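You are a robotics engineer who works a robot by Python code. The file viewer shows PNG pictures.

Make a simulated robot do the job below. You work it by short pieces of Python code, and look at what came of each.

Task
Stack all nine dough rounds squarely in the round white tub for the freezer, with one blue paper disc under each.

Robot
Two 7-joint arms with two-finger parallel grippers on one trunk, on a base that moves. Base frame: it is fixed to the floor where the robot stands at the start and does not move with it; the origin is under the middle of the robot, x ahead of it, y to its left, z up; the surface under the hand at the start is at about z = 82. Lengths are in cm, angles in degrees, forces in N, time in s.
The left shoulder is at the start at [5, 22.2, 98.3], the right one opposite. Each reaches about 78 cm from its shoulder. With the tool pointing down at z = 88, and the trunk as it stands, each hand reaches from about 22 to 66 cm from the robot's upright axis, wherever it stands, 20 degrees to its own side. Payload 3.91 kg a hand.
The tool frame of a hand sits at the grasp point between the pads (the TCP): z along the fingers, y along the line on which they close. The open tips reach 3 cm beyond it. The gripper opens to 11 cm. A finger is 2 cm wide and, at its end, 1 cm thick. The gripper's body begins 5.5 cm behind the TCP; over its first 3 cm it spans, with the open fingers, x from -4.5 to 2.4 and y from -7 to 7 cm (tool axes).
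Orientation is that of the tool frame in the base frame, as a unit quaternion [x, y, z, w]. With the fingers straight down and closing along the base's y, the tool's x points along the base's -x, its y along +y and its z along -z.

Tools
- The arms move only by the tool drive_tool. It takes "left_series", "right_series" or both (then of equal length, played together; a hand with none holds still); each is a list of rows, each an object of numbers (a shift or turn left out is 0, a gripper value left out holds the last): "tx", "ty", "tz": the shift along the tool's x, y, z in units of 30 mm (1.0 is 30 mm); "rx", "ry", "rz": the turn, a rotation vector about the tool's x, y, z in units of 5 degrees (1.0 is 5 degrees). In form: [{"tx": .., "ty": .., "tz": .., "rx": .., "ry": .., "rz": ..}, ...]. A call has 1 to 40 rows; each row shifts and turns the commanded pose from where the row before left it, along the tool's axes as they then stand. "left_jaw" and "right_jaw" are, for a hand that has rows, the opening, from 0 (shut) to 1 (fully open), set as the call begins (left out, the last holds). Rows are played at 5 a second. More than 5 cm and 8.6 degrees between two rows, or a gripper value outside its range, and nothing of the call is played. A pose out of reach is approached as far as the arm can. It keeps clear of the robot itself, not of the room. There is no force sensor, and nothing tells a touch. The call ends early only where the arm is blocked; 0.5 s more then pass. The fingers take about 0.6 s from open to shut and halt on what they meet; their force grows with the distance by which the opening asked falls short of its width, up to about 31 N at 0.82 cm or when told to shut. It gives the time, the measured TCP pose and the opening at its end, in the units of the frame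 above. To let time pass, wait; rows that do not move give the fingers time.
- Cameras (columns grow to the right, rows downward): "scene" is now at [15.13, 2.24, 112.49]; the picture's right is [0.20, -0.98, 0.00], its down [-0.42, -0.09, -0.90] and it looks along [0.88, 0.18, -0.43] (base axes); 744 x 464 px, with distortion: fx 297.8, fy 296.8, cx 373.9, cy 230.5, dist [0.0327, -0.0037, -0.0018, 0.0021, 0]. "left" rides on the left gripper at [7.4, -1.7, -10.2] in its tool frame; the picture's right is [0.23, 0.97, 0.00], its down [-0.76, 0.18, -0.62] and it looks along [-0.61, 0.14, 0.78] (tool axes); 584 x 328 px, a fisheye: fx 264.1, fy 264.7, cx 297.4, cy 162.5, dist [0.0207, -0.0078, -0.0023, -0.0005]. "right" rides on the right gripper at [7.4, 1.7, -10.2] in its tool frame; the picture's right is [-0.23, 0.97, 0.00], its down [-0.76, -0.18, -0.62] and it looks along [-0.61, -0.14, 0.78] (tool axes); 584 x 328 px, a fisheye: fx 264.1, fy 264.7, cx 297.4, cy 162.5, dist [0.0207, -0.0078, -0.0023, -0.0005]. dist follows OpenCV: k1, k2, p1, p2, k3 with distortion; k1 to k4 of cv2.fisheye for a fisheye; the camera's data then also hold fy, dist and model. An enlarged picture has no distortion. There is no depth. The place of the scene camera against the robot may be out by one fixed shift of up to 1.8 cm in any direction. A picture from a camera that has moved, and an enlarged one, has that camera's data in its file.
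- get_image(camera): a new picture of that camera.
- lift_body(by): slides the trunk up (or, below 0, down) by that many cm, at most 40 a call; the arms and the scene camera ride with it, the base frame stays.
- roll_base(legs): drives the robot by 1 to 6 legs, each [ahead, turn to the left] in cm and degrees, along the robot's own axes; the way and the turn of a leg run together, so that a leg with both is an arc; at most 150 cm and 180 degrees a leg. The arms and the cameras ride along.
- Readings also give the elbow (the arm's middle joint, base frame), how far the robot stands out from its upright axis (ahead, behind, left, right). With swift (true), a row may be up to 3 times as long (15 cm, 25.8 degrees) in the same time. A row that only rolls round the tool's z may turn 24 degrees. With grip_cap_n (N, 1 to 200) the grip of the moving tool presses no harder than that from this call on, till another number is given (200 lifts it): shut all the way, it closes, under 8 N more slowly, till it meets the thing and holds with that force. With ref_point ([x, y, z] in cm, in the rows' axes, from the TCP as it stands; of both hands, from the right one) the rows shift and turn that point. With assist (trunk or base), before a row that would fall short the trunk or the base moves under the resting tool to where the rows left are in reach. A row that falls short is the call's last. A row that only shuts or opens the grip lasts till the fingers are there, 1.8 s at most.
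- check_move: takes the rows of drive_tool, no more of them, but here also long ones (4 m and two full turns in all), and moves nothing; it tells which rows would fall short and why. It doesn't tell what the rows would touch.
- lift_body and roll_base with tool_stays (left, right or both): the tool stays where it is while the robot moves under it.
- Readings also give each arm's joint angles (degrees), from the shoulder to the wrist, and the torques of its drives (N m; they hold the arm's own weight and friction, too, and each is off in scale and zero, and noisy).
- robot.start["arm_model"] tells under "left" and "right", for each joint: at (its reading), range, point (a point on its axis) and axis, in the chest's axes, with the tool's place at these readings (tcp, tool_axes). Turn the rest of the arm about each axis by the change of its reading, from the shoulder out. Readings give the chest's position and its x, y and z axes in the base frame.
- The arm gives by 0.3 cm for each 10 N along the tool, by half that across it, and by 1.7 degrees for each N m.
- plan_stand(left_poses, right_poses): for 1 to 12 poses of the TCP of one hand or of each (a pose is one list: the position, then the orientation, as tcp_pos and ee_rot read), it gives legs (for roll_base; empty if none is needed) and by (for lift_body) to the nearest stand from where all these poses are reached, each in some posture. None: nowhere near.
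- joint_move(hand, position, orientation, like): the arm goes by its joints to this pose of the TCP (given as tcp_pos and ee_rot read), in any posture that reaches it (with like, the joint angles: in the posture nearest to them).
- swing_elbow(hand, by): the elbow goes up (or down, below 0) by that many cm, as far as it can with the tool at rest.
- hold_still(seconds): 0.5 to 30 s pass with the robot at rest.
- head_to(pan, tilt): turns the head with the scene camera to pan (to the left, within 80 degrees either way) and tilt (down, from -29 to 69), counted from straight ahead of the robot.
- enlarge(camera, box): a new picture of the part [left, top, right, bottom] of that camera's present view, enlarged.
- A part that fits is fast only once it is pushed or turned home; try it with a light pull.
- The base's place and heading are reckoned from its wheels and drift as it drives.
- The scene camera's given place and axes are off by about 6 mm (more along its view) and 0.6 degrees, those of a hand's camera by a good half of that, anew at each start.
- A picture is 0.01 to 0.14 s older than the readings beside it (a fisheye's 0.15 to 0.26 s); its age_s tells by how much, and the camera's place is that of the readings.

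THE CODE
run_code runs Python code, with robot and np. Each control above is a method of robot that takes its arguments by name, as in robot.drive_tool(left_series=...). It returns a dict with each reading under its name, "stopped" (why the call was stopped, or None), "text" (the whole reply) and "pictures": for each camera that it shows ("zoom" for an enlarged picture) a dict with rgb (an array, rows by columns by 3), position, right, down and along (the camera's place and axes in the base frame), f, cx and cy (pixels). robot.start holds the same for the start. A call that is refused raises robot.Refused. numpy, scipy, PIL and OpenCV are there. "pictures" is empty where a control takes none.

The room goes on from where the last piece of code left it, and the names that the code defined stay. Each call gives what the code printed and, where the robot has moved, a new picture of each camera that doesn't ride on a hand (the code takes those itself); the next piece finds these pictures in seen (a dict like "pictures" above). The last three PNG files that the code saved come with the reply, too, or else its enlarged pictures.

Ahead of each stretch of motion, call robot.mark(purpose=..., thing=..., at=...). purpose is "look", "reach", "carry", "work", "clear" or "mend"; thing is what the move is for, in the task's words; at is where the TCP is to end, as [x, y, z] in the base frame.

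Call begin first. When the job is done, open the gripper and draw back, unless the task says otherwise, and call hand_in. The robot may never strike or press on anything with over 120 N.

Request:
begin()

```text
The code runs in /workdir/runs/start0.
time_s: 0.0
left_tcp_pos: [33.98, 21.8, 107.93]
left_ee_rot: [-0.001, 1.0, 0.0, 0.001]
left_width: 11.01
left_joint angles: [-13.8, 140.9, 46.2, 100.1, 142.9, -98.1, 42.0]
left_joint torques: [6.62, 3.5, 3.05, -4.25, -0.08, -0.06, 0.04]
left_elbow: [12.07, 39.53, 121.12]
right_tcp_pos: [39.82, -5.91, 109.38]
right_ee_rot: [0.0, 1.0, 0.0, -0.001]
right_width: 10.99
right_joint angles: [125.0, 16.8, -80.9, 75.0, -59.9, 115.2, -112.2]
right_joint torques: [7.52, 2.39, 4.84, -2.88, 0.07, -0.1, -0.05]
right_elbow: [28.53, -28.77, 115.43]
trunk travel left (down, up): [-22.5, 25.7]
robot x, y, heading: [-0.03, 0.13, 0.0]
stands out: [44.4, 29.3, 47.3, 35.6]
chest position: [-0.0, -0.05, 98.2]
chest axes: [[1.0, 0.0, 0.0], [0.0, 1.0, 0.0], [0.0, 0.0, 1.0]]
head pan, tilt: [11.4, 25.6]
at 0 s; pictures: scene
```

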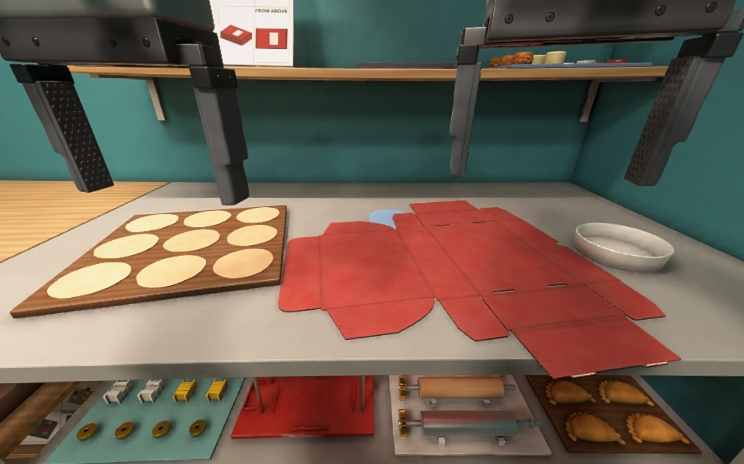

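```python
import numpy as np, cv2
from PIL import Image
print(robot.start.keys())
print(robot.start['arm_model'])
p=robot.start['pictures']['scene']
print({k:v for k,v in p.items() if k!='rgb'})
r=robot.enlarge(camera='scene',box=[330,180,500,260])
Image.fromarray(r['pictures']['zoom']['rgb']).save('z1.png')
l=robot.get_image(camera='left'); Image.fromarray(l['pictures']['left']['rgb']).save('l.png')
rr=robot.get_image(camera='right'); Image.fromarray(rr['pictures']['right']['rgb']).save('r.png')
print({k:v for k,v in l['pictures']['left'].items() if k!='rgb'})
print(r['text'])
```

```text
dict_keys(['stopped', 'text', 'time_s', 'left_tcp_pos', 'left_ee_rot', 'left_width', 'left_joint angles', 'left_joint torques', 'left_elbow', 'right_tcp_pos', 'right_ee_rot', 'right_width', 'right_joint angles', 'right_joint torques', 'right_elbow', 'trunk travel left (down, up)', 'robot x, y, heading', 'stands out', 'chest position', 'chest axes', 'head pan, tilt', 'pictures', 'arm_model'])
{'left': {'at': [-13.85, 140.87, 46.24, 100.07, 142.9, -98.07, 42.04], 'range': [[-66.0, 170.0], [-23.0, 147.0], [-147.0, 147.0], [2.0, 144.0], [-164.0, 164.0], [-115.0, 115.0], [-172.0, 172.0]], 'point': [[5.0, 15.78, 0.0], [5.0, 22.22, 0.0], [6.66, 27.86, 6.72], [12.09, 39.89, 22.97], [19.51, 34.83, 25.85], [33.93, 21.87, 28.61], [33.93, 21.87, 23.11]], 'axis': [[0.0, -1.0, 0.0], [0.9709, 0.0, -0.2393], [-0.1856, -0.6311, -0.7531], [0.5968, 0.5365, -0.5967], [-0.7361, 0.662, -0.1411], [-0.6686, -0.7436, -0.0006], [-0.0009, 0.0, 1.0]], 'slides': [False, False, False, False, False, False, False], 'tcp': [33.94, 21.87, 9.61], 'tool_axes': [[-1.0, -0.0014, -0.0009], [-0.0014, 1.0, 0.0], [0.0009, 0.0, -1.0]]}, 'right': {'at': [124.99, 16.8, -80.94, 74.95, -59.88, 115.16, -112.22], 'range': [[-66.0, 170.0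], [-23.0, 147.0], [-147.0, 147.0], [2.0, 144.0], [-164.0, 164.0], [-115.0, 115.0], [-172.0, 172.0]], 'point': [[5.0, -15.78, 0.0], [5.0, -22.22, 0.0], [12.0, -24.8, 4.9], [28.63, -28.94, 16.92], [33.22, -22.26, 21.75], [39.92, -5.85, 30.08], [39.92, -5.85, 24.58]], 'axis': [[0.0, -1.0, 0.0], [0.5734, 0.0, -0.8192], [0.7843, -0.289, 0.549], [-0.6036, -0.1508, 0.7829], [0.3422, 0.8379, 0.4252], [-0.9258, 0.3781, 0.0001], [-0.0001, 0.0001, -1.0]], 'slides': [False, False, False, False, False, False, False], 'tcp': [39.92, -5.85, 11.08], 'tool_axes': [[-1.0, -0.0001, 0.0001], [-0.0001, 1.0, 0.0001], [-0.0001, 0.0001, -1.0]]}}
{'position': array([ 15.13,   2.24, 112.49]), 'right': array([ 0.1976, -0.9803,  0.    ]), 'down': array([-0.4234, -0.0854, -0.9019]), 'along': array([ 0.8841,  0.1783, -0.4319]), 'f': 297.8, 'cx': 373.9, 'cy': 230.5, 'fy': 296.8, 'dist': array([ 0.0327, -0.0037, -0.0018,  0.0021,  0.    ]), 'model': 'radial', 'age_s': 0.022}
{'position': array([ 26.51,  20.1 , 118.03]), 'right': array([-0.2283,  0.9736,  0.0016]), 'down': array([0.7615, 0.1775, 0.6234]), 'along': array([ 0.6066,  0.1436, -0.7819]), 'f': 264.1, 'cx': 297.4, 'cy': 162.5, 'fy': 264.7, 'dist': array([ 0.0207, -0.0078, -0.0023, -0.0005]), 'model': 'fisheye', 'age_s': 0.183}
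4.40 times; it has an f, cx and cy of its own
at 0 s; pictures: z1.png, l.png, r.png
```

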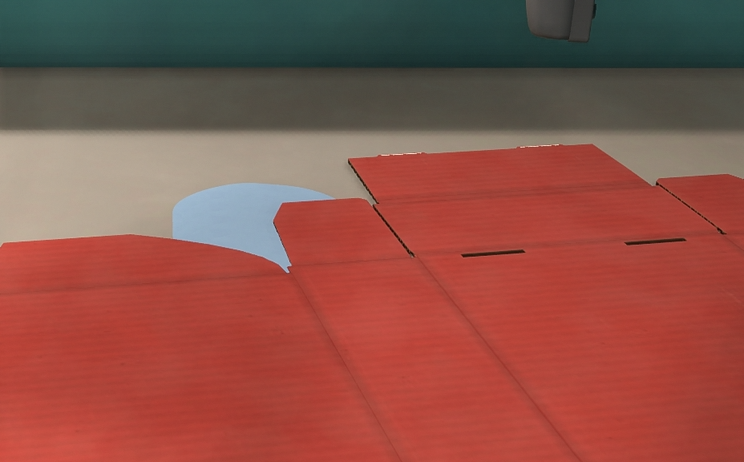

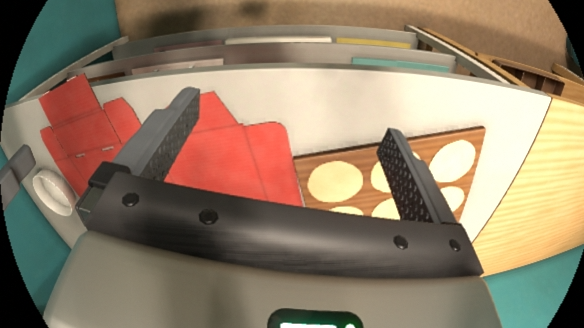

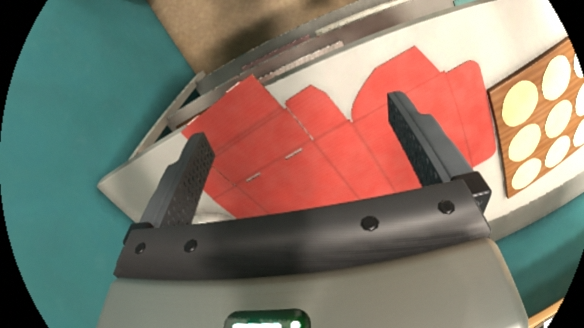

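```python
def zoom(box,name,cam='scene'):
    r=robot.enlarge(camera=cam,box=box)
    p=r['pictures']['zoom']
    Image.fromarray(p['rgb']).save(name)
    return p
z1=zoom([350,195,440,245],'z1.png')
z2=zoom([0,180,310,340],'z2.png')
z3=zoom([550,200,700,295],'z3.png')
print({k:v for k,v in z1.items() if k!='rgb'}, z1['rgb'].shape)
```

```text
{'position': array([ 15.13,   2.24, 112.49]), 'right': array([ 0.1976, -0.9803,  0.    ]), 'down': array([-0.4234, -0.0854, -0.9019]), 'along': array([ 0.8841,  0.1783, -0.4319]), 'f': 2465.4, 'cx': 198.0, 'cy': 318.1, 'age_s': 0.022} (462, 744, 3)
at 0 s; pictures: z1.png, z2.png, z3.png
```

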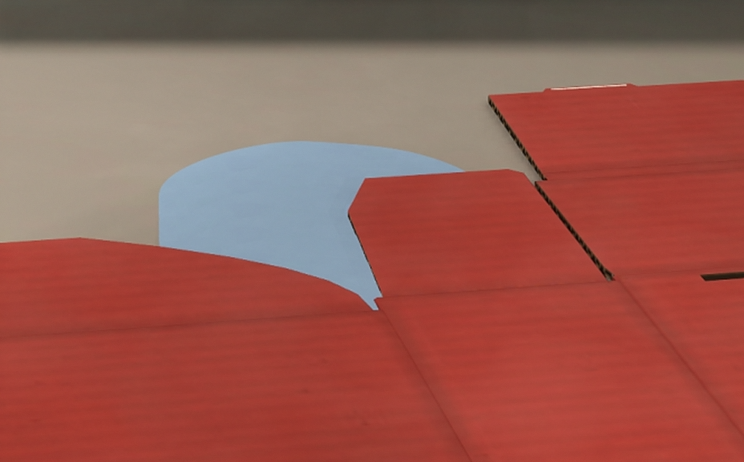

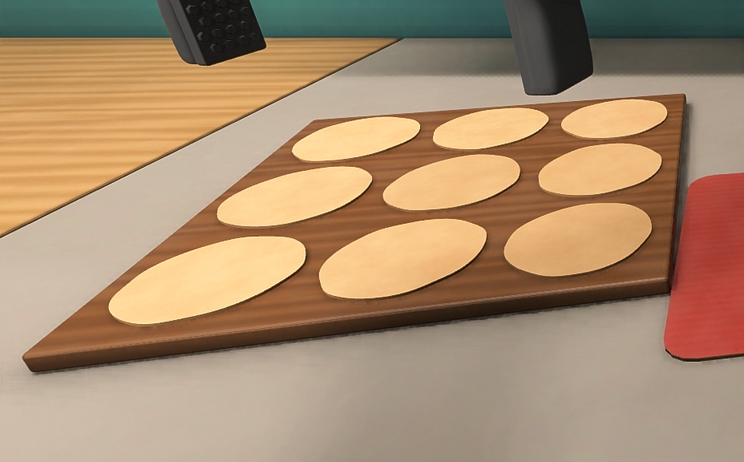

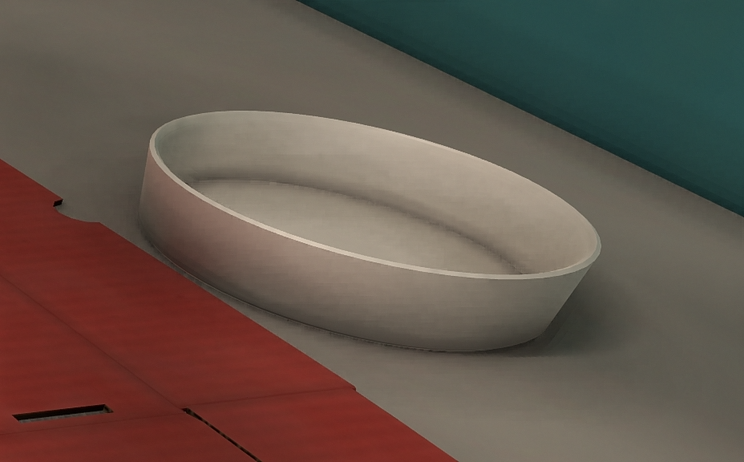

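```python
z1=zoom([480,20,690,100],'z1.png')
z2=zoom([190,0,480,100],'z2.png')
z3=zoom([30,350,720,464],'z3.png')
```

```text
at 0 s; pictures: z1.png, z2.png, z3.png
```

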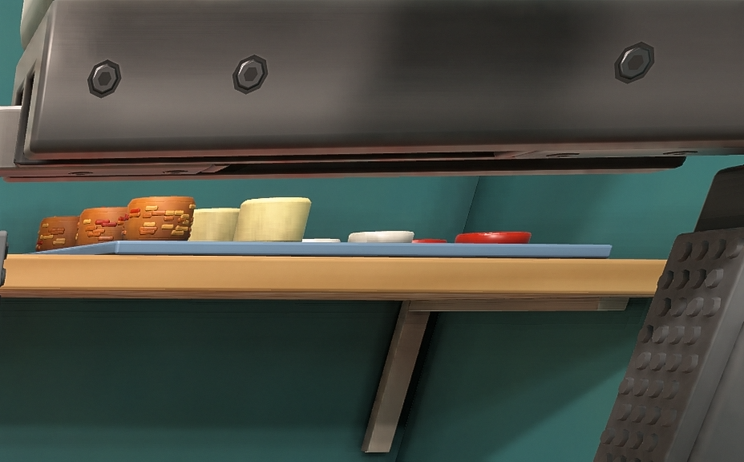

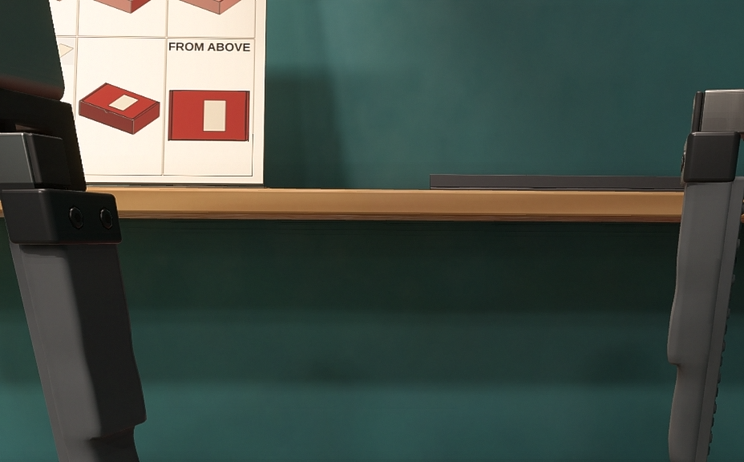

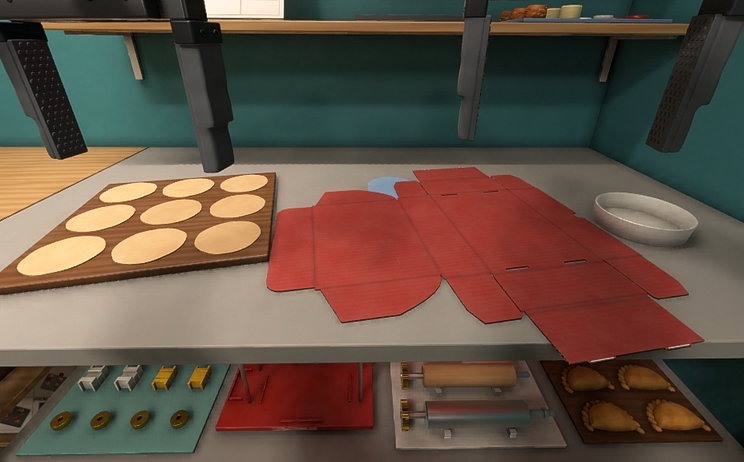

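```python
from scipy.spatial.transform import Rotation as Rot
def ray(p,u,v):
    fx=p['f']; fy=p.get('fy',fx)
    if 'dist' in p and p.get('dist') is not None:
        K=np.array([[fx,0,p['cx']],[0,fy,p['cy']],[0,0,1.]])
        pts=np.array([[[u,v]]],float)
        if p['model']=='fisheye':
            x,y=(u-p['cx'])/fx,(v-p['cy'])/fy
            td=np.hypot(x,y); k=p['dist']; th=td
            for _ in range(20):
                th=td/(1+k[0]*th**2+k[1]*th**4+k[2]*th**6+k[3]*th**8)
            s=np.sin(th)/max(td,1e-9)
            d=np.array([x*s,y*s,np.cos(th)])
        else:
            q=cv2.undistortPoints(pts,K,np.array(p['dist'],float))[0,0]
            d=np.array([q[0],q[1],1.])
    else:
        d=np.array([(u-p['cx'])/fx,(v-p['cy'])/fy,1.])
    w=d[0]*np.array(p['right'])+d[1]*np.array(p['down'])+d[2]*np.array(p['along'])
    return w/np.linalg.norm(w)
def bp(p,u,v,z):
    d=ray(p,u,v); o=np.array(p['position'],float)
    return o+d*(z-o[2])/d[2]
def proj(p,P):
    P=np.atleast_2d(np.array(P,float))-np.array(p['position'])
    c=np.stack([P@np.array(p['right']),P@np.array(p['down']),P@np.array(p['along'])],1)
    fx=p['f']; fy=p.get('fy',fx)
    if p.get('model')=='fisheye':
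        r=np.hypot(c[:,0],c[:,1]); th=np.arctan2(r,c[:,2]); k=p['dist']
        td=th*(1+k[0]*th**2+k[1]*th**4+k[2]*th**6+k[3]*th**8)
        x=c[:,0]/np.maximum(r,1e-9)*td; y=c[:,1]/np.maximum(r,1e-9)*td
    else:
        x=c[:,0]/c[:,2]; y=c[:,1]/c[:,2]
        if p.get('model')=='radial':
            k1,k2,p1,p2,k3=p['dist']; r2=x*x+y*y; f=1+k1*r2+k2*r2**2+k3*r2**3
            x,y=x*f+2*p1*x*y+p2*(r2+2*x*x), y*f+p1*(r2+2*y*y)+2*p2*x*y
    return np.stack([fx*x+p['cx'],fy*y+p['cy']],1)
S0=robot.start['pictures']['scene']
pts={'board NL':(11,312),'board NR':(280,279),'board FR':(287,206),'board FL':(134,215),
'r11':(89,279),'r12':(171,271),'r13':(243,263),'r21':(126,246),'r22':(191,240),'r23':(252,235),'r31':(152,223),'r32':(207,218),'r33':(258,214),
'blue':(388,216),'tub':(622,255),'table edge L':(0,369),'table edge M':(400,361),'table edge R':(744,355),'back L':(168,183),'back R':(572,182),
'blank1':(280,308),'blank2':(289,240),'b3':(347,338),'b4':(553,378),'b5':(681,358),'b6':(410,204),'b7':(467,201),'b8':(665,315)}
for k,(u,v) in pts.items(): print(k,bp(S0,u,v,82).round(1), bp(S0,u,v,83.5).round(1))
```

```text
board NL [39.4 61.7 82. ] [38.2 58.8 83.5]
board NR [54.8 27.1 82. ] [52.8 25.9 83.5]
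board FR [88.5 42.4 82. ] [84.9 40.4 83.5]
board FL [74.2 78.  82. ] [71.3 74.3 83.5]
r11 [48.4 59.5 82. ] [46.8 56.6 83.5]
r12 [53.3 47.8 82. ] [51.4 45.5 83.5]
r13 [58.3 36.6 82. ] [56.2 34.9 83.5]
r21 [59.6 64.4 82. ] [57.5 61.4 83.5]
r22 [64.7 53.4 82. ] [62.3 50.8 83.5]
r23 [69.6 41.7 82. ] [67.  39.8 83.5]
r31 [70.8 69.3 82. ] [68.  66.  83.5]
r32 [76.3 58.5 82. ] [73.3 55.7 83.5]
r33 [81.4 47.2 82. ] [78.1 45.  83.5]
blue [87.  12.9 82. ] [83.5 12.4 83.5]
tub [ 76.  -35.5  82. ] [ 73.  -33.6  83.5]
table edge L [31.6 50.5 82. ] [30.8 48.1 83.5]
table edge M [41.5  4.3 82. ] [40.2  4.2 83.5]
table edge R [ 51.4 -36.8  82. ] [ 49.6 -34.8  83.5]
back L [100.8  92.8  82. ] [96.6 88.3 83.5]
back R [129.6 -45.2  82. ] [124.  -42.9  83.5]
blank1 [47.7 23.5 82. ] [46.1 22.4 83.5]
blank2 [69.  32.3 82. ] [66.3 30.9 83.5]
b3 [43.8 11.7 82. ] [42.4 11.3 83.5]
b4 [ 42.8 -13.2  82. ] [ 41.5 -12.4  83.5]
b5 [ 49.2 -29.1  82. ] [ 47.6 -27.6  83.5]
b6 [97.2  8.1 82. ] [93.1  7.8 83.5]
b7 [102.9  -8.2  82. ] [98.6 -7.7 83.5]
b8 [ 57.7 -32.3  82. ] [ 55.6 -30.6  83.5]
at 0 s; pictures: none, as the robot has not moved
```

```python
def topview(p,z,xr,yr,res=0.1,name=None,grid=5):
    xs=np.arange(xr[1],xr[0],-res); ys=np.arange(yr[1],yr[0],-res)
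    X,Y=np.meshgrid(xs,ys,indexing='ij')
    P=np.stack([X.ravel(),Y.ravel(),np.full(X.size,z)],1)
    uv=proj(p,P).astype(np.float32).reshape(X.shape+(2,))
    im=cv2.remap(p['rgb'],uv[...,0],uv[...,1],cv2.INTER_CUBIC)
    im=np.ascontiguousarray(im)
    if grid:
        for x in np.arange(np.ceil(xr[0]/grid)*grid,xr[1],grid):
            r=int(round((xr[1]-x)/res)); cv2.line(im,(0,r),(8,r),(255,255,0),1); cv2.putText(im,'%g'%x,(10,r+4),0,0.35,(255,255,0),1)
            for y in np.arange(np.ceil(yr[0]/grid)*grid,yr[1],grid):
                c=int(round((yr[1]-y)/res)); cv2.circle(im,(c,r),1,(0,0,0),-1)
        for y in np.arange(np.ceil(yr[0]/grid)*grid,yr[1],grid):
            c=int(round((yr[1]-y)/res)); cv2.putText(im,'%g'%y,(c-8,12),0,0.35,(255,255,0),1)
    if name: Image.fromarray(im).save(name)
    return im
L0=l['pictures']['left']; R0=rr['pictures']['right']
topview(S0,82,(25,110),(-55,85),0.125,'t1.png',10)
topview(L0,82,(25,110),(-55,85),0.125,'t2.png',10)
topview(R0,82,(25,110),(-55,85),0.125,'t3.png',10);
```

```text
at 0 s; pictures: t1.png, t2.png, t3.png
```

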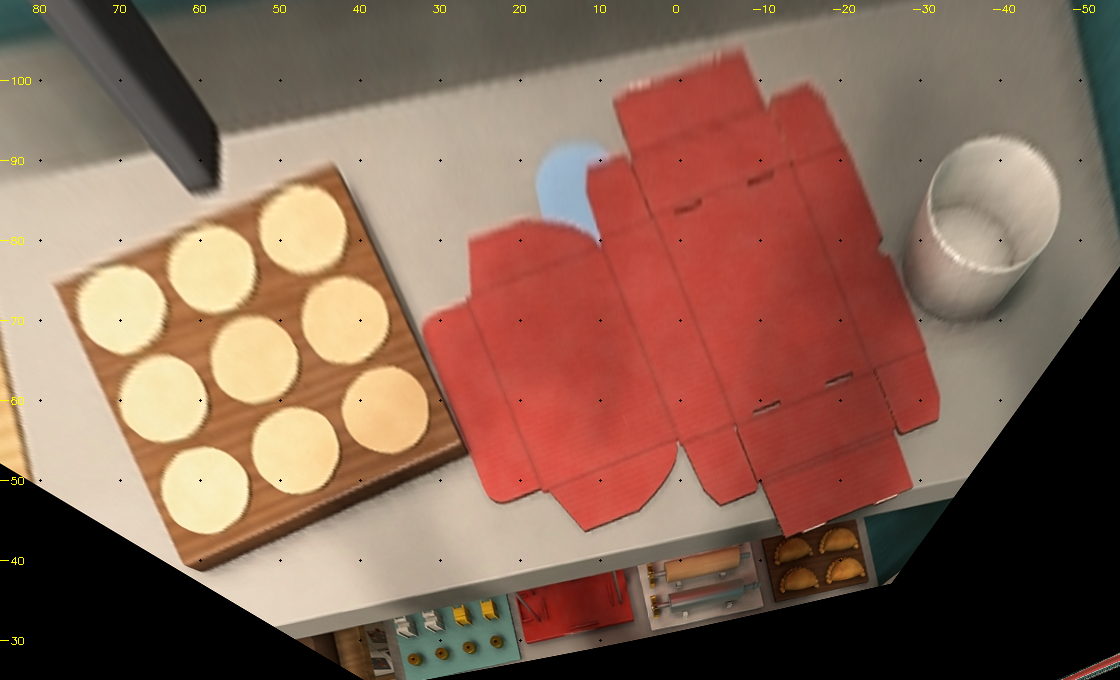

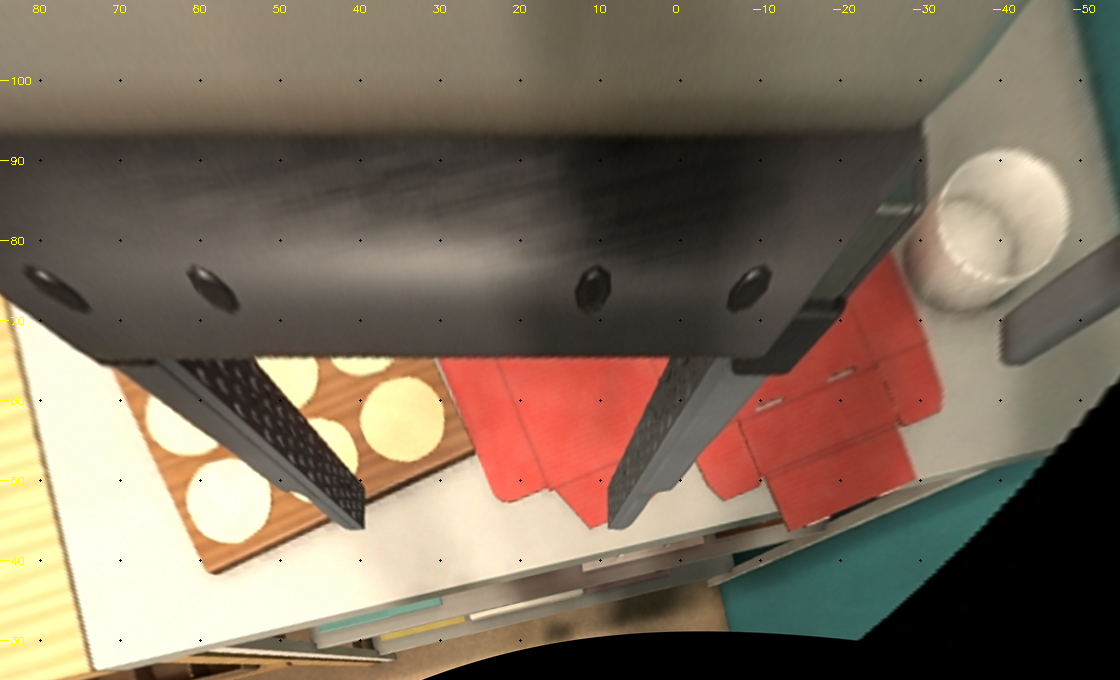

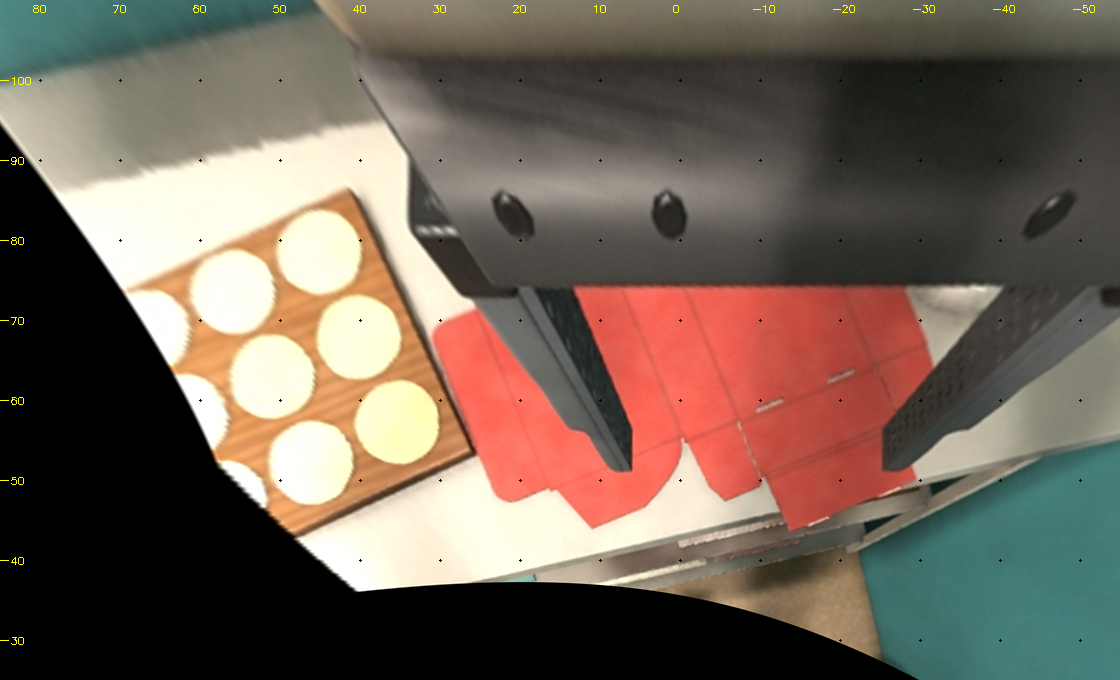

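```python
z1=zoom([195,235,300,300],'z1.png')
z2=zoom([360,203,420,240],'z2.png')
a=z2['rgb'].astype(float)
m=a[120:330,100:500]
b=np.clip((a-np.array([120,150,180]))*6+128,0,255).astype(np.uint8)
Image.fromarray(b).save('z3.png')
```

```text
at 0 s; pictures: z1.png, z2.png, z3.png
```

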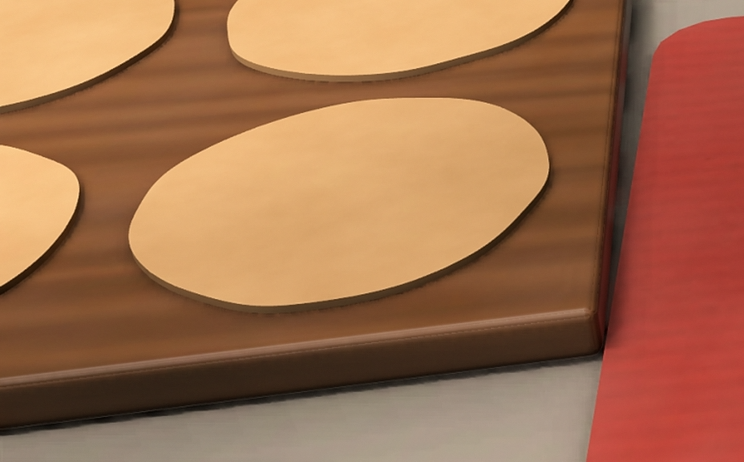

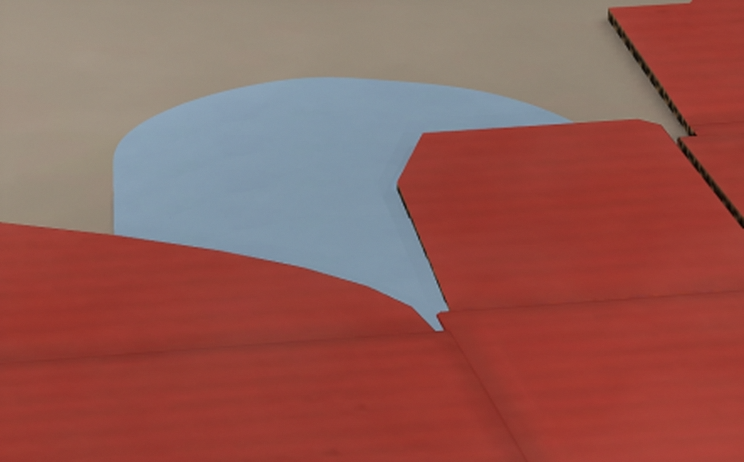

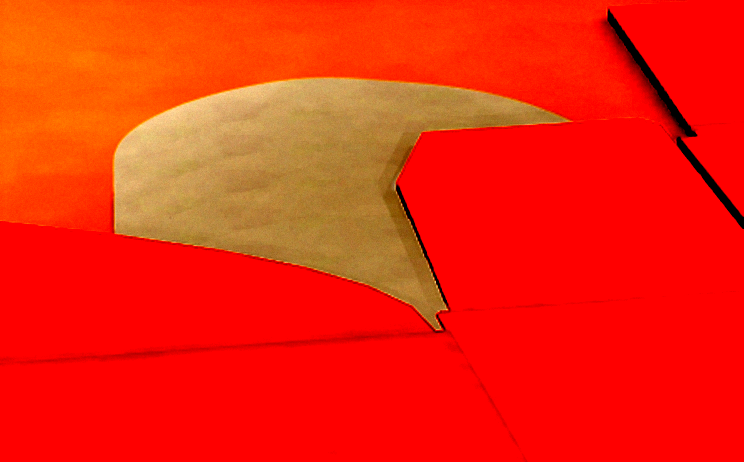

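```python
z1=zoom([230,120,340,190],'z1.png','right')
z2=zoom([420,270,600,350],'z2.png')
z3=zoom([270,270,450,350],'z3.png')
```

```text
at 0 s; pictures: z1.png, z2.png, z3.png
```

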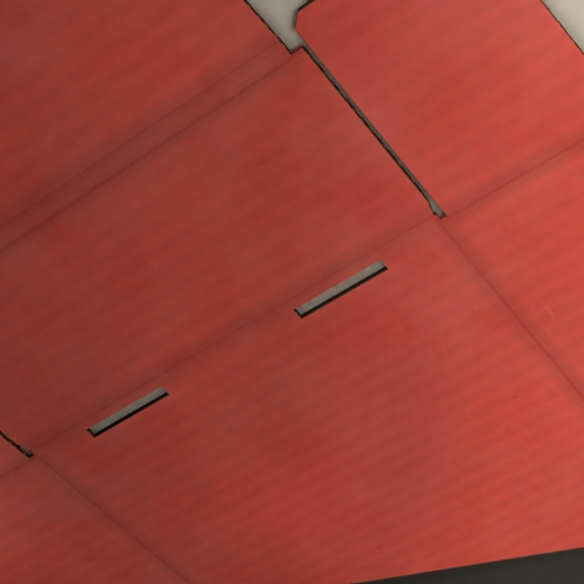

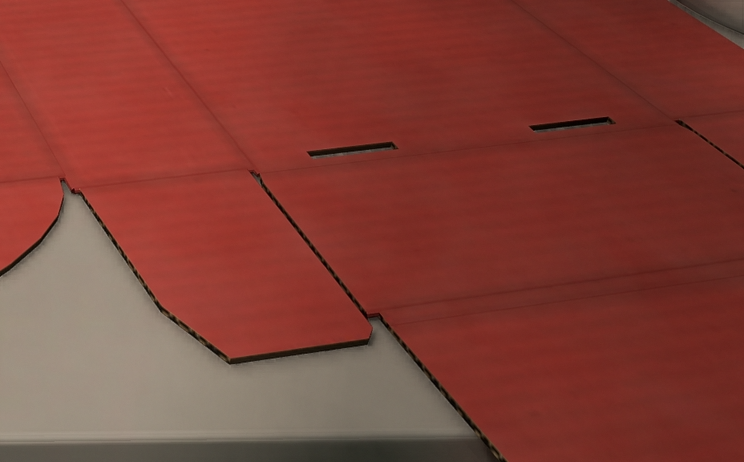

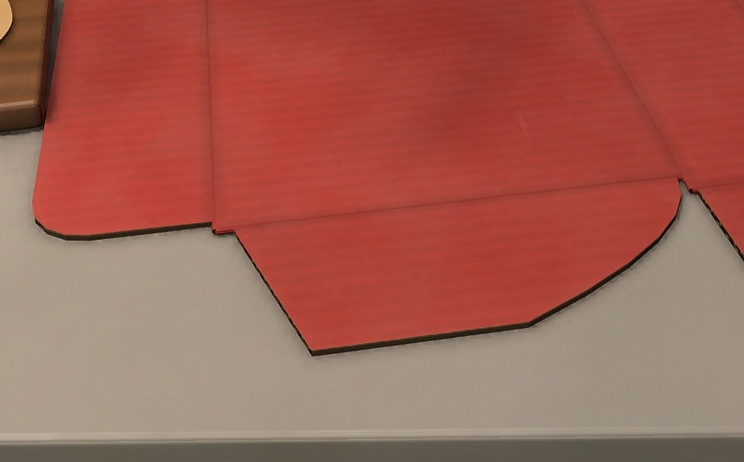

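```python
robot.mark(purpose='look',thing='blue paper discs',at=[33.98,21.8,107.93])
r=robot.head_to(pan=65,tilt=35)
H1=robot.get_image(camera='scene')['pictures']['scene']; Image.fromarray(H1['rgb']).save('h1.png')
r=robot.head_to(pan=10,tilt=62)
H2=robot.get_image(camera='scene')['pictures']['scene']
print(r['text'])
print({k:v for k,v in H2.items() if k!='rgb'})
```

```text
time_s: 3.3
left_tcp_pos: [33.98, 21.8, 107.93]
left_ee_rot: [-0.001, 1.0, 0.0, 0.001]
left_width: 11.01
left_joint angles: [-13.8, 140.9, 46.2, 100.1, 142.9, -98.1, 42.0]
left_joint torques: [6.63, 3.62, 3.13, -4.34, -0.05, -0.08, 0.07]
left_elbow: [12.07, 39.53, 121.12]
right_tcp_pos: [39.82, -5.91, 109.38]
right_ee_rot: [0.0, 1.0, 0.0, -0.001]
right_width: 10.99
right_joint angles: [125.0, 16.8, -80.9, 75.0, -59.9, 115.2, -112.2]
right_joint torques: [7.32, 2.0, 4.92, -2.8, 0.04, -0.13, -0.05]
right_elbow: [28.53, -28.77, 115.43]
trunk travel left (down, up): [-22.5, 25.7]
robot x, y, heading: [-0.03, 0.13, 0.0]
stands out: [44.4, 29.3, 47.3, 35.6]
chest position: [-0.0, -0.05, 98.2]
chest axes: [[1.0, 0.0, 0.0], [0.0, 1.0, 0.0], [0.0, 0.0, 1.0]]
head pan, tilt: [10.1, 62.0]
{'position': array([ 11.43,   1.32, 106.27]), 'right': array([ 0.1754, -0.9845,  0.    ]), 'down': array([-0.8696, -0.1549, -0.4688]), 'along': array([ 0.4615,  0.0822, -0.8833]), 'f': 297.8, 'cx': 373.9, 'cy': 230.5, 'fy': 296.8, 'dist': array([ 0.0327, -0.0037, -0.0018,  0.0021,  0.    ]), 'model': 'radial', 'age_s': 0.041}
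at 3 s; pictures: scene, h1.png
```

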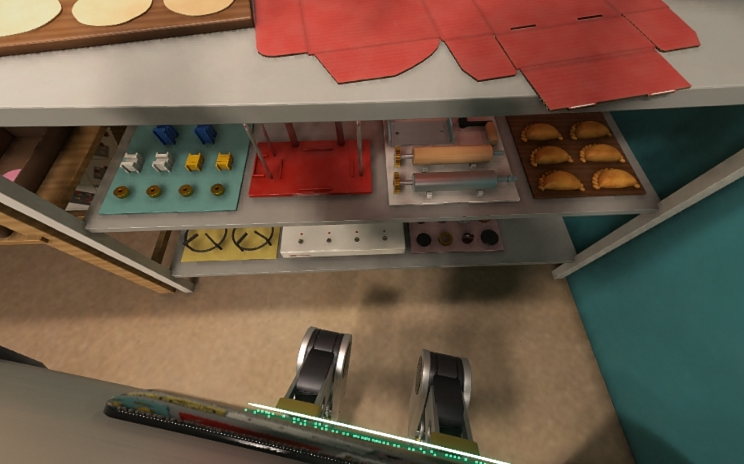

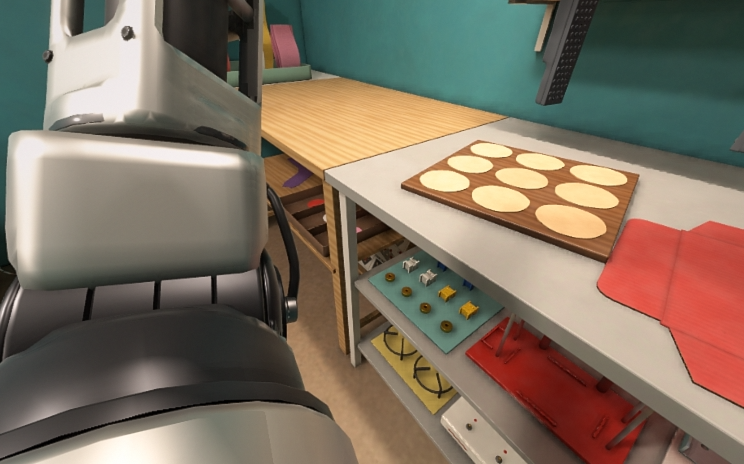

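```python
robot.mark(purpose='reach',thing='blue paper discs',at=[52,3,119])
r=robot.lift_body(by=10)
print(r['stands out'], r['chest position'])
H3=robot.get_image(camera='scene')['pictures']['scene']; Image.fromarray(H3['rgb']).save('h3.png')
r=robot.roll_base(legs=[[12,12.8]])
print(r['text'])
H4=robot.get_image(camera='scene')['pictures']['scene']; Image.fromarray(H4['rgb']).save('h4.png')
r=robot.head_to(pan=0,tilt=40)
```

```text
[44.4, 29.3, 47.4, 35.6] [-0.01, -0.1, 108.27]
time_s: 6.5
left_tcp_pos: [40.0, 30.32, 117.83]
left_ee_rot: [-0.113, 0.994, 0.001, 0.0]
left_width: 11.01
left_joint angles: [-13.9, 140.9, 46.2, 100.0, 142.9, -98.1, 42.0]
left_joint torques: [6.57, 4.11, 3.21, -4.14, -0.08, -0.06, 0.02]
left_elbow: [14.66, 43.02, 131.16]
right_tcp_pos: [52.08, 4.43, 119.4]
right_ee_rot: [-0.112, 0.994, 0.0, 0.0]
right_width: 10.99
right_joint angles: [125.0, 16.8, -80.9, 75.0, -59.9, 115.1, -112.2]
right_joint torques: [7.86, 1.74, 5.01, -3.05, 0.05, -0.05, -0.06]
right_elbow: [45.94, -20.57, 125.12]
trunk travel left (down, up): [-32.5, 15.8]
robot x, y, heading: [12.02, 1.35, 13.0]
stands out: [44.5, 29.3, 47.3, 35.6]
chest position: [11.79, 1.52, 108.28]
chest axes: [[0.9748, 0.2233, -0.0003], [-0.2233, 0.9748, -0.0001], [0.0003, 0.0002, 1.0]]
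head pan, tilt: [10.1, 62.1]
at 8 s; pictures: scene, h3.png, h4.png
```

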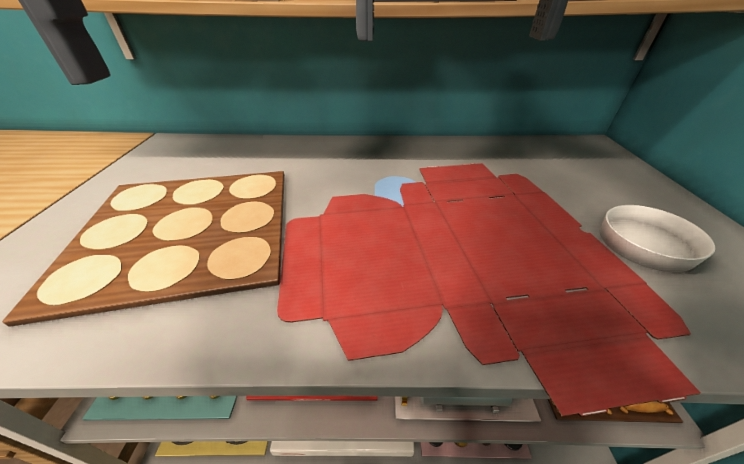

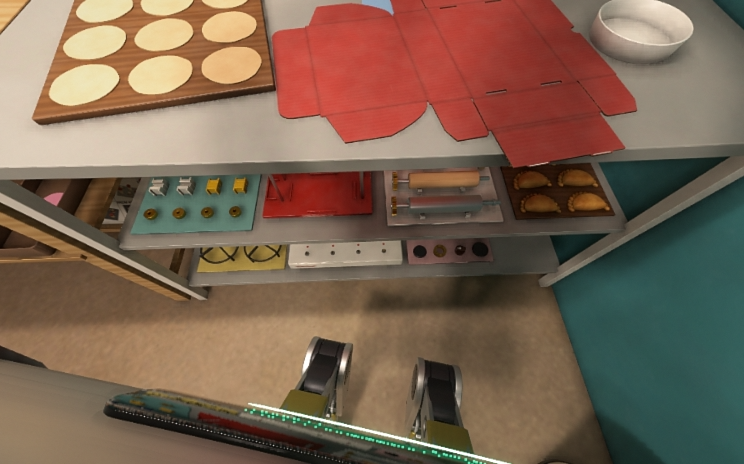

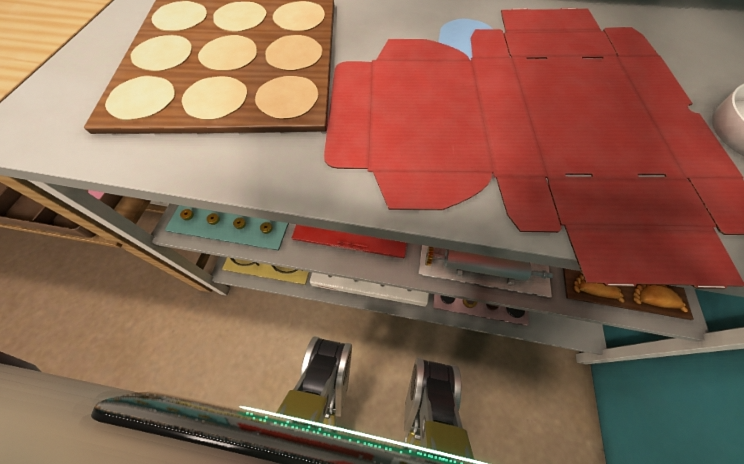

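```python
S1=seen['scene']
print({k:v for k,v in S1.items() if k!='rgb'})
z1=zoom([360,160,450,216],'z1.png')
z2=zoom([430,165,530,227],'z2.png')
topview(S1,82,(35,110),(-50,75),0.11,'t1.png',10);
```

```text
{'position': array([ 25.77,   4.51, 119.72]), 'right': array([ 0.2222, -0.975 ,  0.    ]), 'down': array([-0.627 , -0.1429, -0.7658]), 'along': array([ 0.7467,  0.1701, -0.6431]), 'f': 297.8, 'cx': 373.9, 'cy': 230.5, 'fy': 296.8, 'dist': array([ 0.0327, -0.0037, -0.0018,  0.0021,  0.    ]), 'model': 'radial', 'age_s': 0.037}
at 8 s; pictures: z1.png, z2.png, t1.png
```

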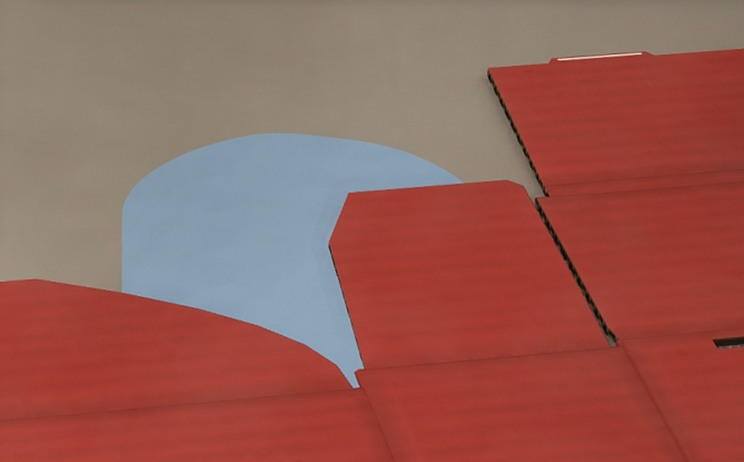

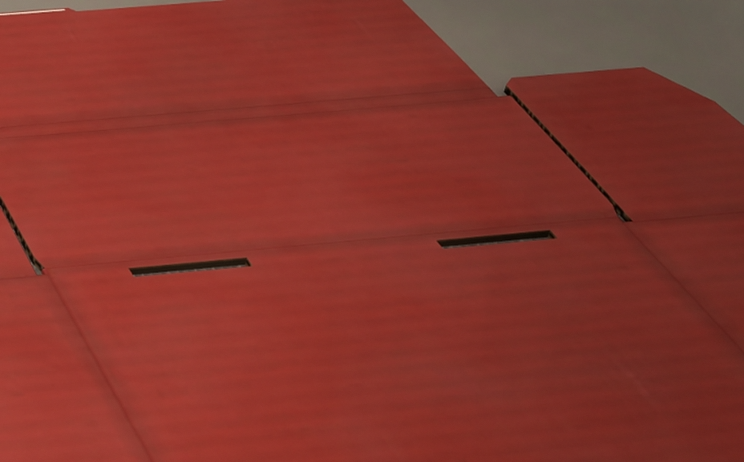

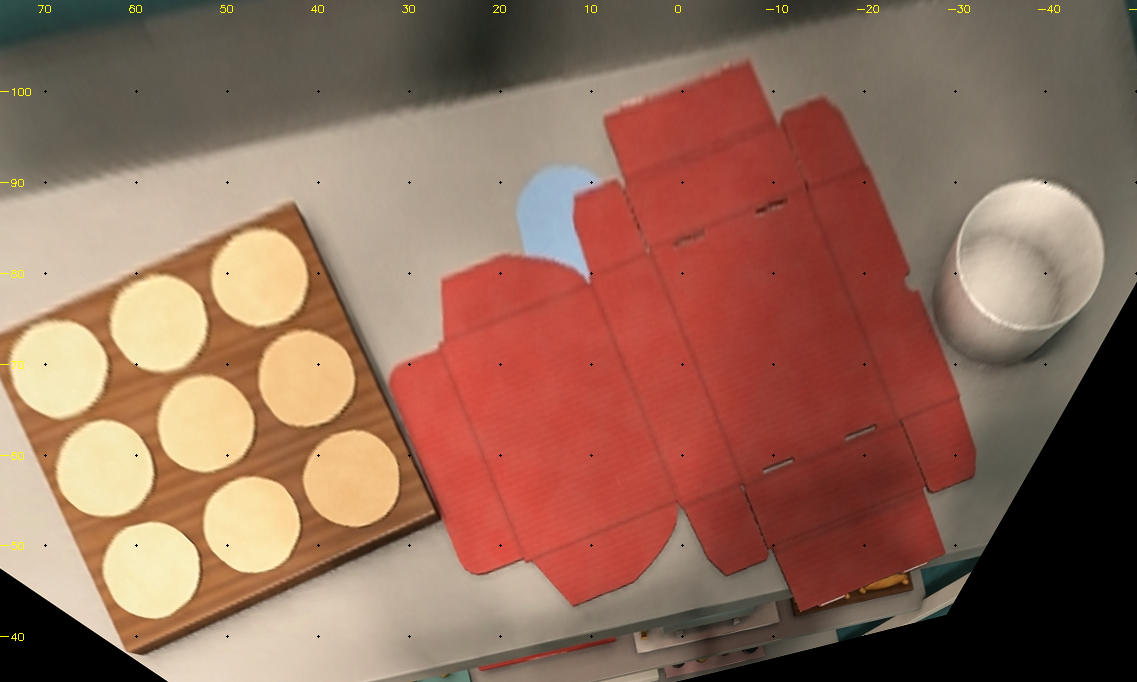

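```python
acc=[]
for i in range(6):
    z=robot.enlarge(camera='scene',box=[368,172,420,208])['pictures']['zoom']
    acc.append(z['rgb'].astype(float))
print(np.abs(acc[0]-acc[1]).mean())
a=np.mean(acc,0); g=a.mean(2)
mask=(a[...,2]-a[...,0])>30
mu=np.median(g[mask])
b=np.clip((cv2.GaussianBlur(g,(0,0),1.0)-mu)*18+128,0,255).astype(np.uint8)
Image.fromarray(b).save('z3.png')
z['rgb']=a.astype(np.uint8)
topview(z,82,(76,95),(3,22),0.025,'t1.png',2);
```

```text
0.8015727552017875
at 8 s; pictures: z3.png, t1.png
```

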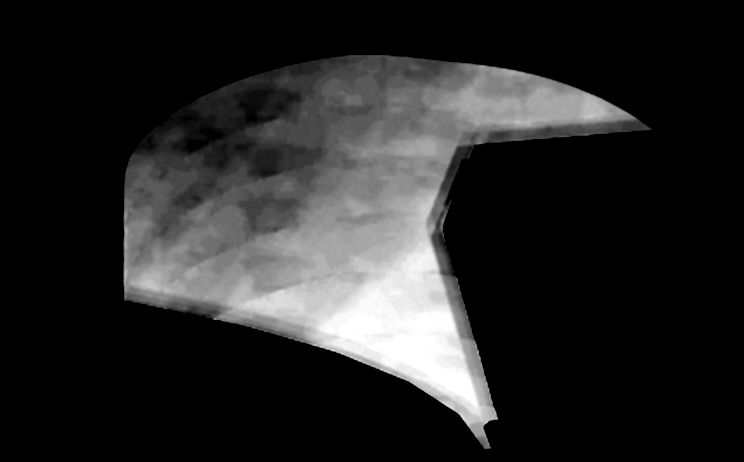

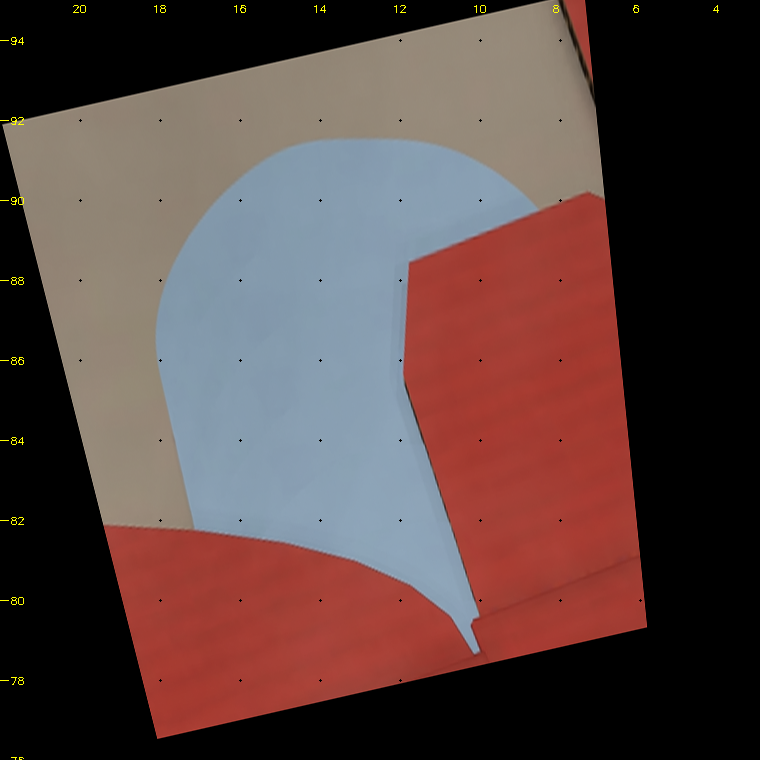

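```python
def avgzoom(box,cam='scene',n=10):
    acc=[]
    for i in range(n):
        z=robot.enlarge(camera=cam,box=box)['pictures']['zoom']; acc.append(z['rgb'].astype(np.float32))
    z=dict(z); z['rgb']=np.mean(acc,0).astype(np.float32); return z
z=avgzoom([368,172,420,208],n=16)
t=topview(z,82.1,(76,95),(3,22),0.025,None,0)
g=t.mean(2); mask=((t[...,2]-t[...,0])>30).astype(np.float32)
mask=cv2.erode(mask,np.ones((31,31)))
lo=cv2.GaussianBlur(g*mask,(0,0),14)/np.maximum(cv2.GaussianBlur(mask,(0,0),14),1e-3)
d=(cv2.GaussianBlur(g,(0,0),1.5)-lo)*mask
b=np.clip(d*110+128,0,255).astype(np.uint8)
Image.fromarray(b).save('t1.png')
gx=cv2.Sobel(cv2.GaussianBlur(g,(0,0),2.5),cv2.CV_32F,0,1)*mask
Image.fromarray(np.clip(gx*110+128,0,255).astype(np.uint8)).save('t2.png')
e1=bp(S1,0,388,82); e2=bp(S1,520,386,82); print(e1,e2,np.degrees(np.arctan2(e2[0]-e1[0],e1[1]-e2[1])))
print(bp(S1,156,133,82),bp(S1,606,135,82),bp(S1,744,240,82))
```

```text
[31.41289545 51.03653074 82.        ] [45.00654307 -9.06026893 82.        ] 12.745583229886472
[100.75227772  91.89477195  82.        ] [129.67062726 -44.60527425  82.        ] [ 81.62915067 -51.51643543  82.        ]
at 8 s; pictures: t1.png, t2.png
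```

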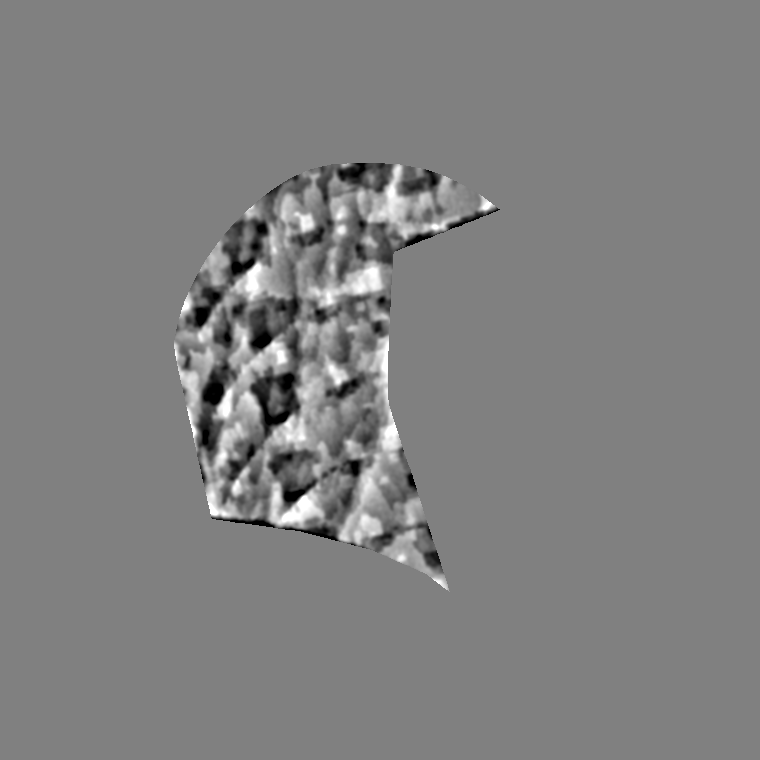

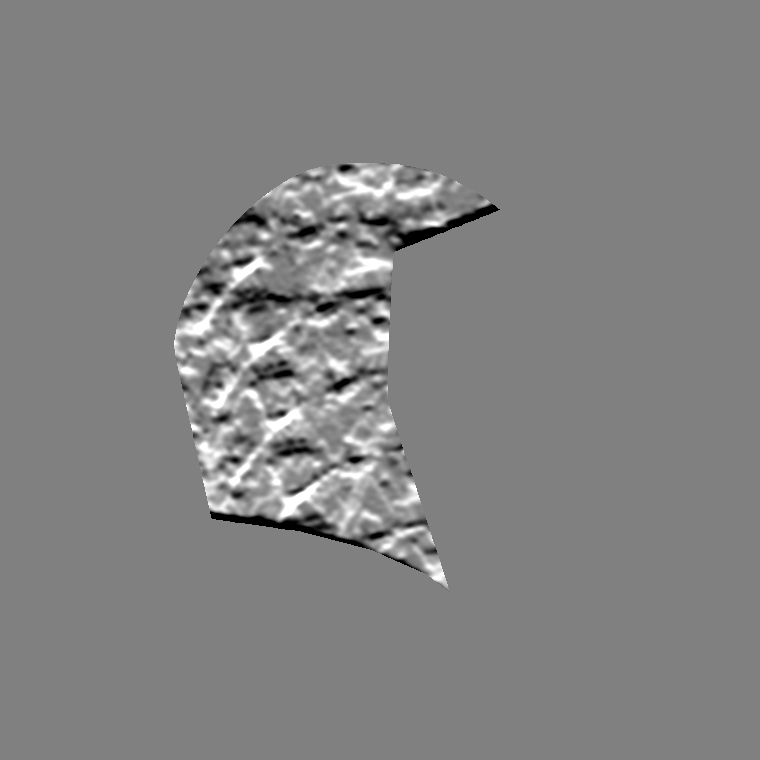

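```python
TH=np.radians(12.75); EW=np.array([np.cos(TH),np.sin(TH),0]); EU=np.array([-np.sin(TH),np.cos(TH),0]); W0=41.9
def B(w,u,z=82.): return EW*(w+W0)+EU*u+np.array([0,0,z])
def T(P): P=np.array(P,float); return np.stack([P@EW-W0,P@EU,P[...,2]],-1)
def tview(p,z,wr,ur,res=0.1,name=None,grid=5,col=(255,255,0)):
    ws=np.arange(wr[1],wr[0],-res); us=np.arange(ur[1],ur[0],-res)
    Wg,Ug=np.meshgrid(ws,us,indexing='ij')
    P=(Wg.ravel()[:,None]+W0)*EW+Ug.ravel()[:,None]*EU+np.array([0,0,z])
    uv=proj(p,P).astype(np.float32).reshape(Wg.shape+(2,))
    im=np.ascontiguousarray(np.clip(cv2.remap(p['rgb'],uv[...,0],uv[...,1],cv2.INTER_CUBIC),0,255).astype(np.uint8))
    if grid:
        for x in np.arange(np.ceil(wr[0]/grid)*grid,wr[1],grid):
            r=int(round((wr[1]-x)/res)); cv2.putText(im,'%g'%x,(2,r+4),0,0.38,col,1)
            for y in np.arange(np.ceil(ur[0]/grid)*grid,ur[1],grid):
                c=int(round((ur[1]-y)/res)); cv2.circle(im,(c,r),1,(0,0,0),-1)
        for y in np.arange(np.ceil(ur[0]/grid)*grid,ur[1],grid):
            c=int(round((ur[1]-y)/res)); cv2.putText(im,'%g'%y,(c-8,12),0,0.38,col,1)
    if name: Image.fromarray(im).save(name)
    return im
tview(S1,82,(-10,85),(-80,70),0.14,'t1.png',10)
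tview(H3,82,(-10,85),(-80,70),0.14,'t2.png',10)
im=tview(S1,82.2,(-10,70),(-60,25),0.1,None,0).astype(int)
m=((im[...,0]-im[...,1]>50)&(im[...,1]<105)&(im[...,0]>im[...,1]*1.9)).astype(np.uint8)
m=cv2.morphologyEx(m,cv2.MORPH_CLOSE,np.ones((7,7))); m=cv2.morphologyEx(m,cv2.MORPH_OPEN,np.ones((15,15)))
cs,_=cv2.findContours(m,cv2.RETR_EXTERNAL,cv2.CHAIN_APPROX_NONE); c=max(cs,key=cv2.contourArea)
ap=cv2.approxPolyDP(c,5,True)[:,0]
BL=np.stack([70-ap[:,1]*0.1,25-ap[:,0]*0.1],1); print(BL.round(1).tolist())
M=cv2.moments(c); BC=np.array([70-M['m01']/M['m00']*.1,25-M['m10']/M['m00']*.1]); print(BC, M['m00']*.01)
```

```text
[[50.8, -37.0], [50.4, -32.6], [49.5, -31.2], [56.5, -29.6], [54.1, -13.2], [46.8, -13.8], [46.2, -8.0], [37.3, -7.6], [39.8, -4.4], [41.8, 0.7], [40.8, 8.0], [34.3, 9.4], [33.3, 10.6], [32.6, 15.1], [31.3, 16.2], [9.6, 12.7], [8.7, 11.5], [8.8, 5.4], [3.2, 2.2], [4.3, -5.3], [7.4, -9.3], [10.6, -11.2], [10.8, -12.0], [4.8, -13.5], [2.8, -14.9], [3.3, -19.5], [4.4, -20.0], [4.3, -20.7], [-2.8, -22.1], [-0.4, -38.6], [6.8, -38.0], [7.3, -43.6], [11.0, -44.4], [27.8, -42.3], [28.9, -41.0], [32.1, -41.6], [48.8, -38.3]]
[ 25.38564521 -16.94959837] 2440.08
at 8 s; pictures: t1.png, t2.png
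```

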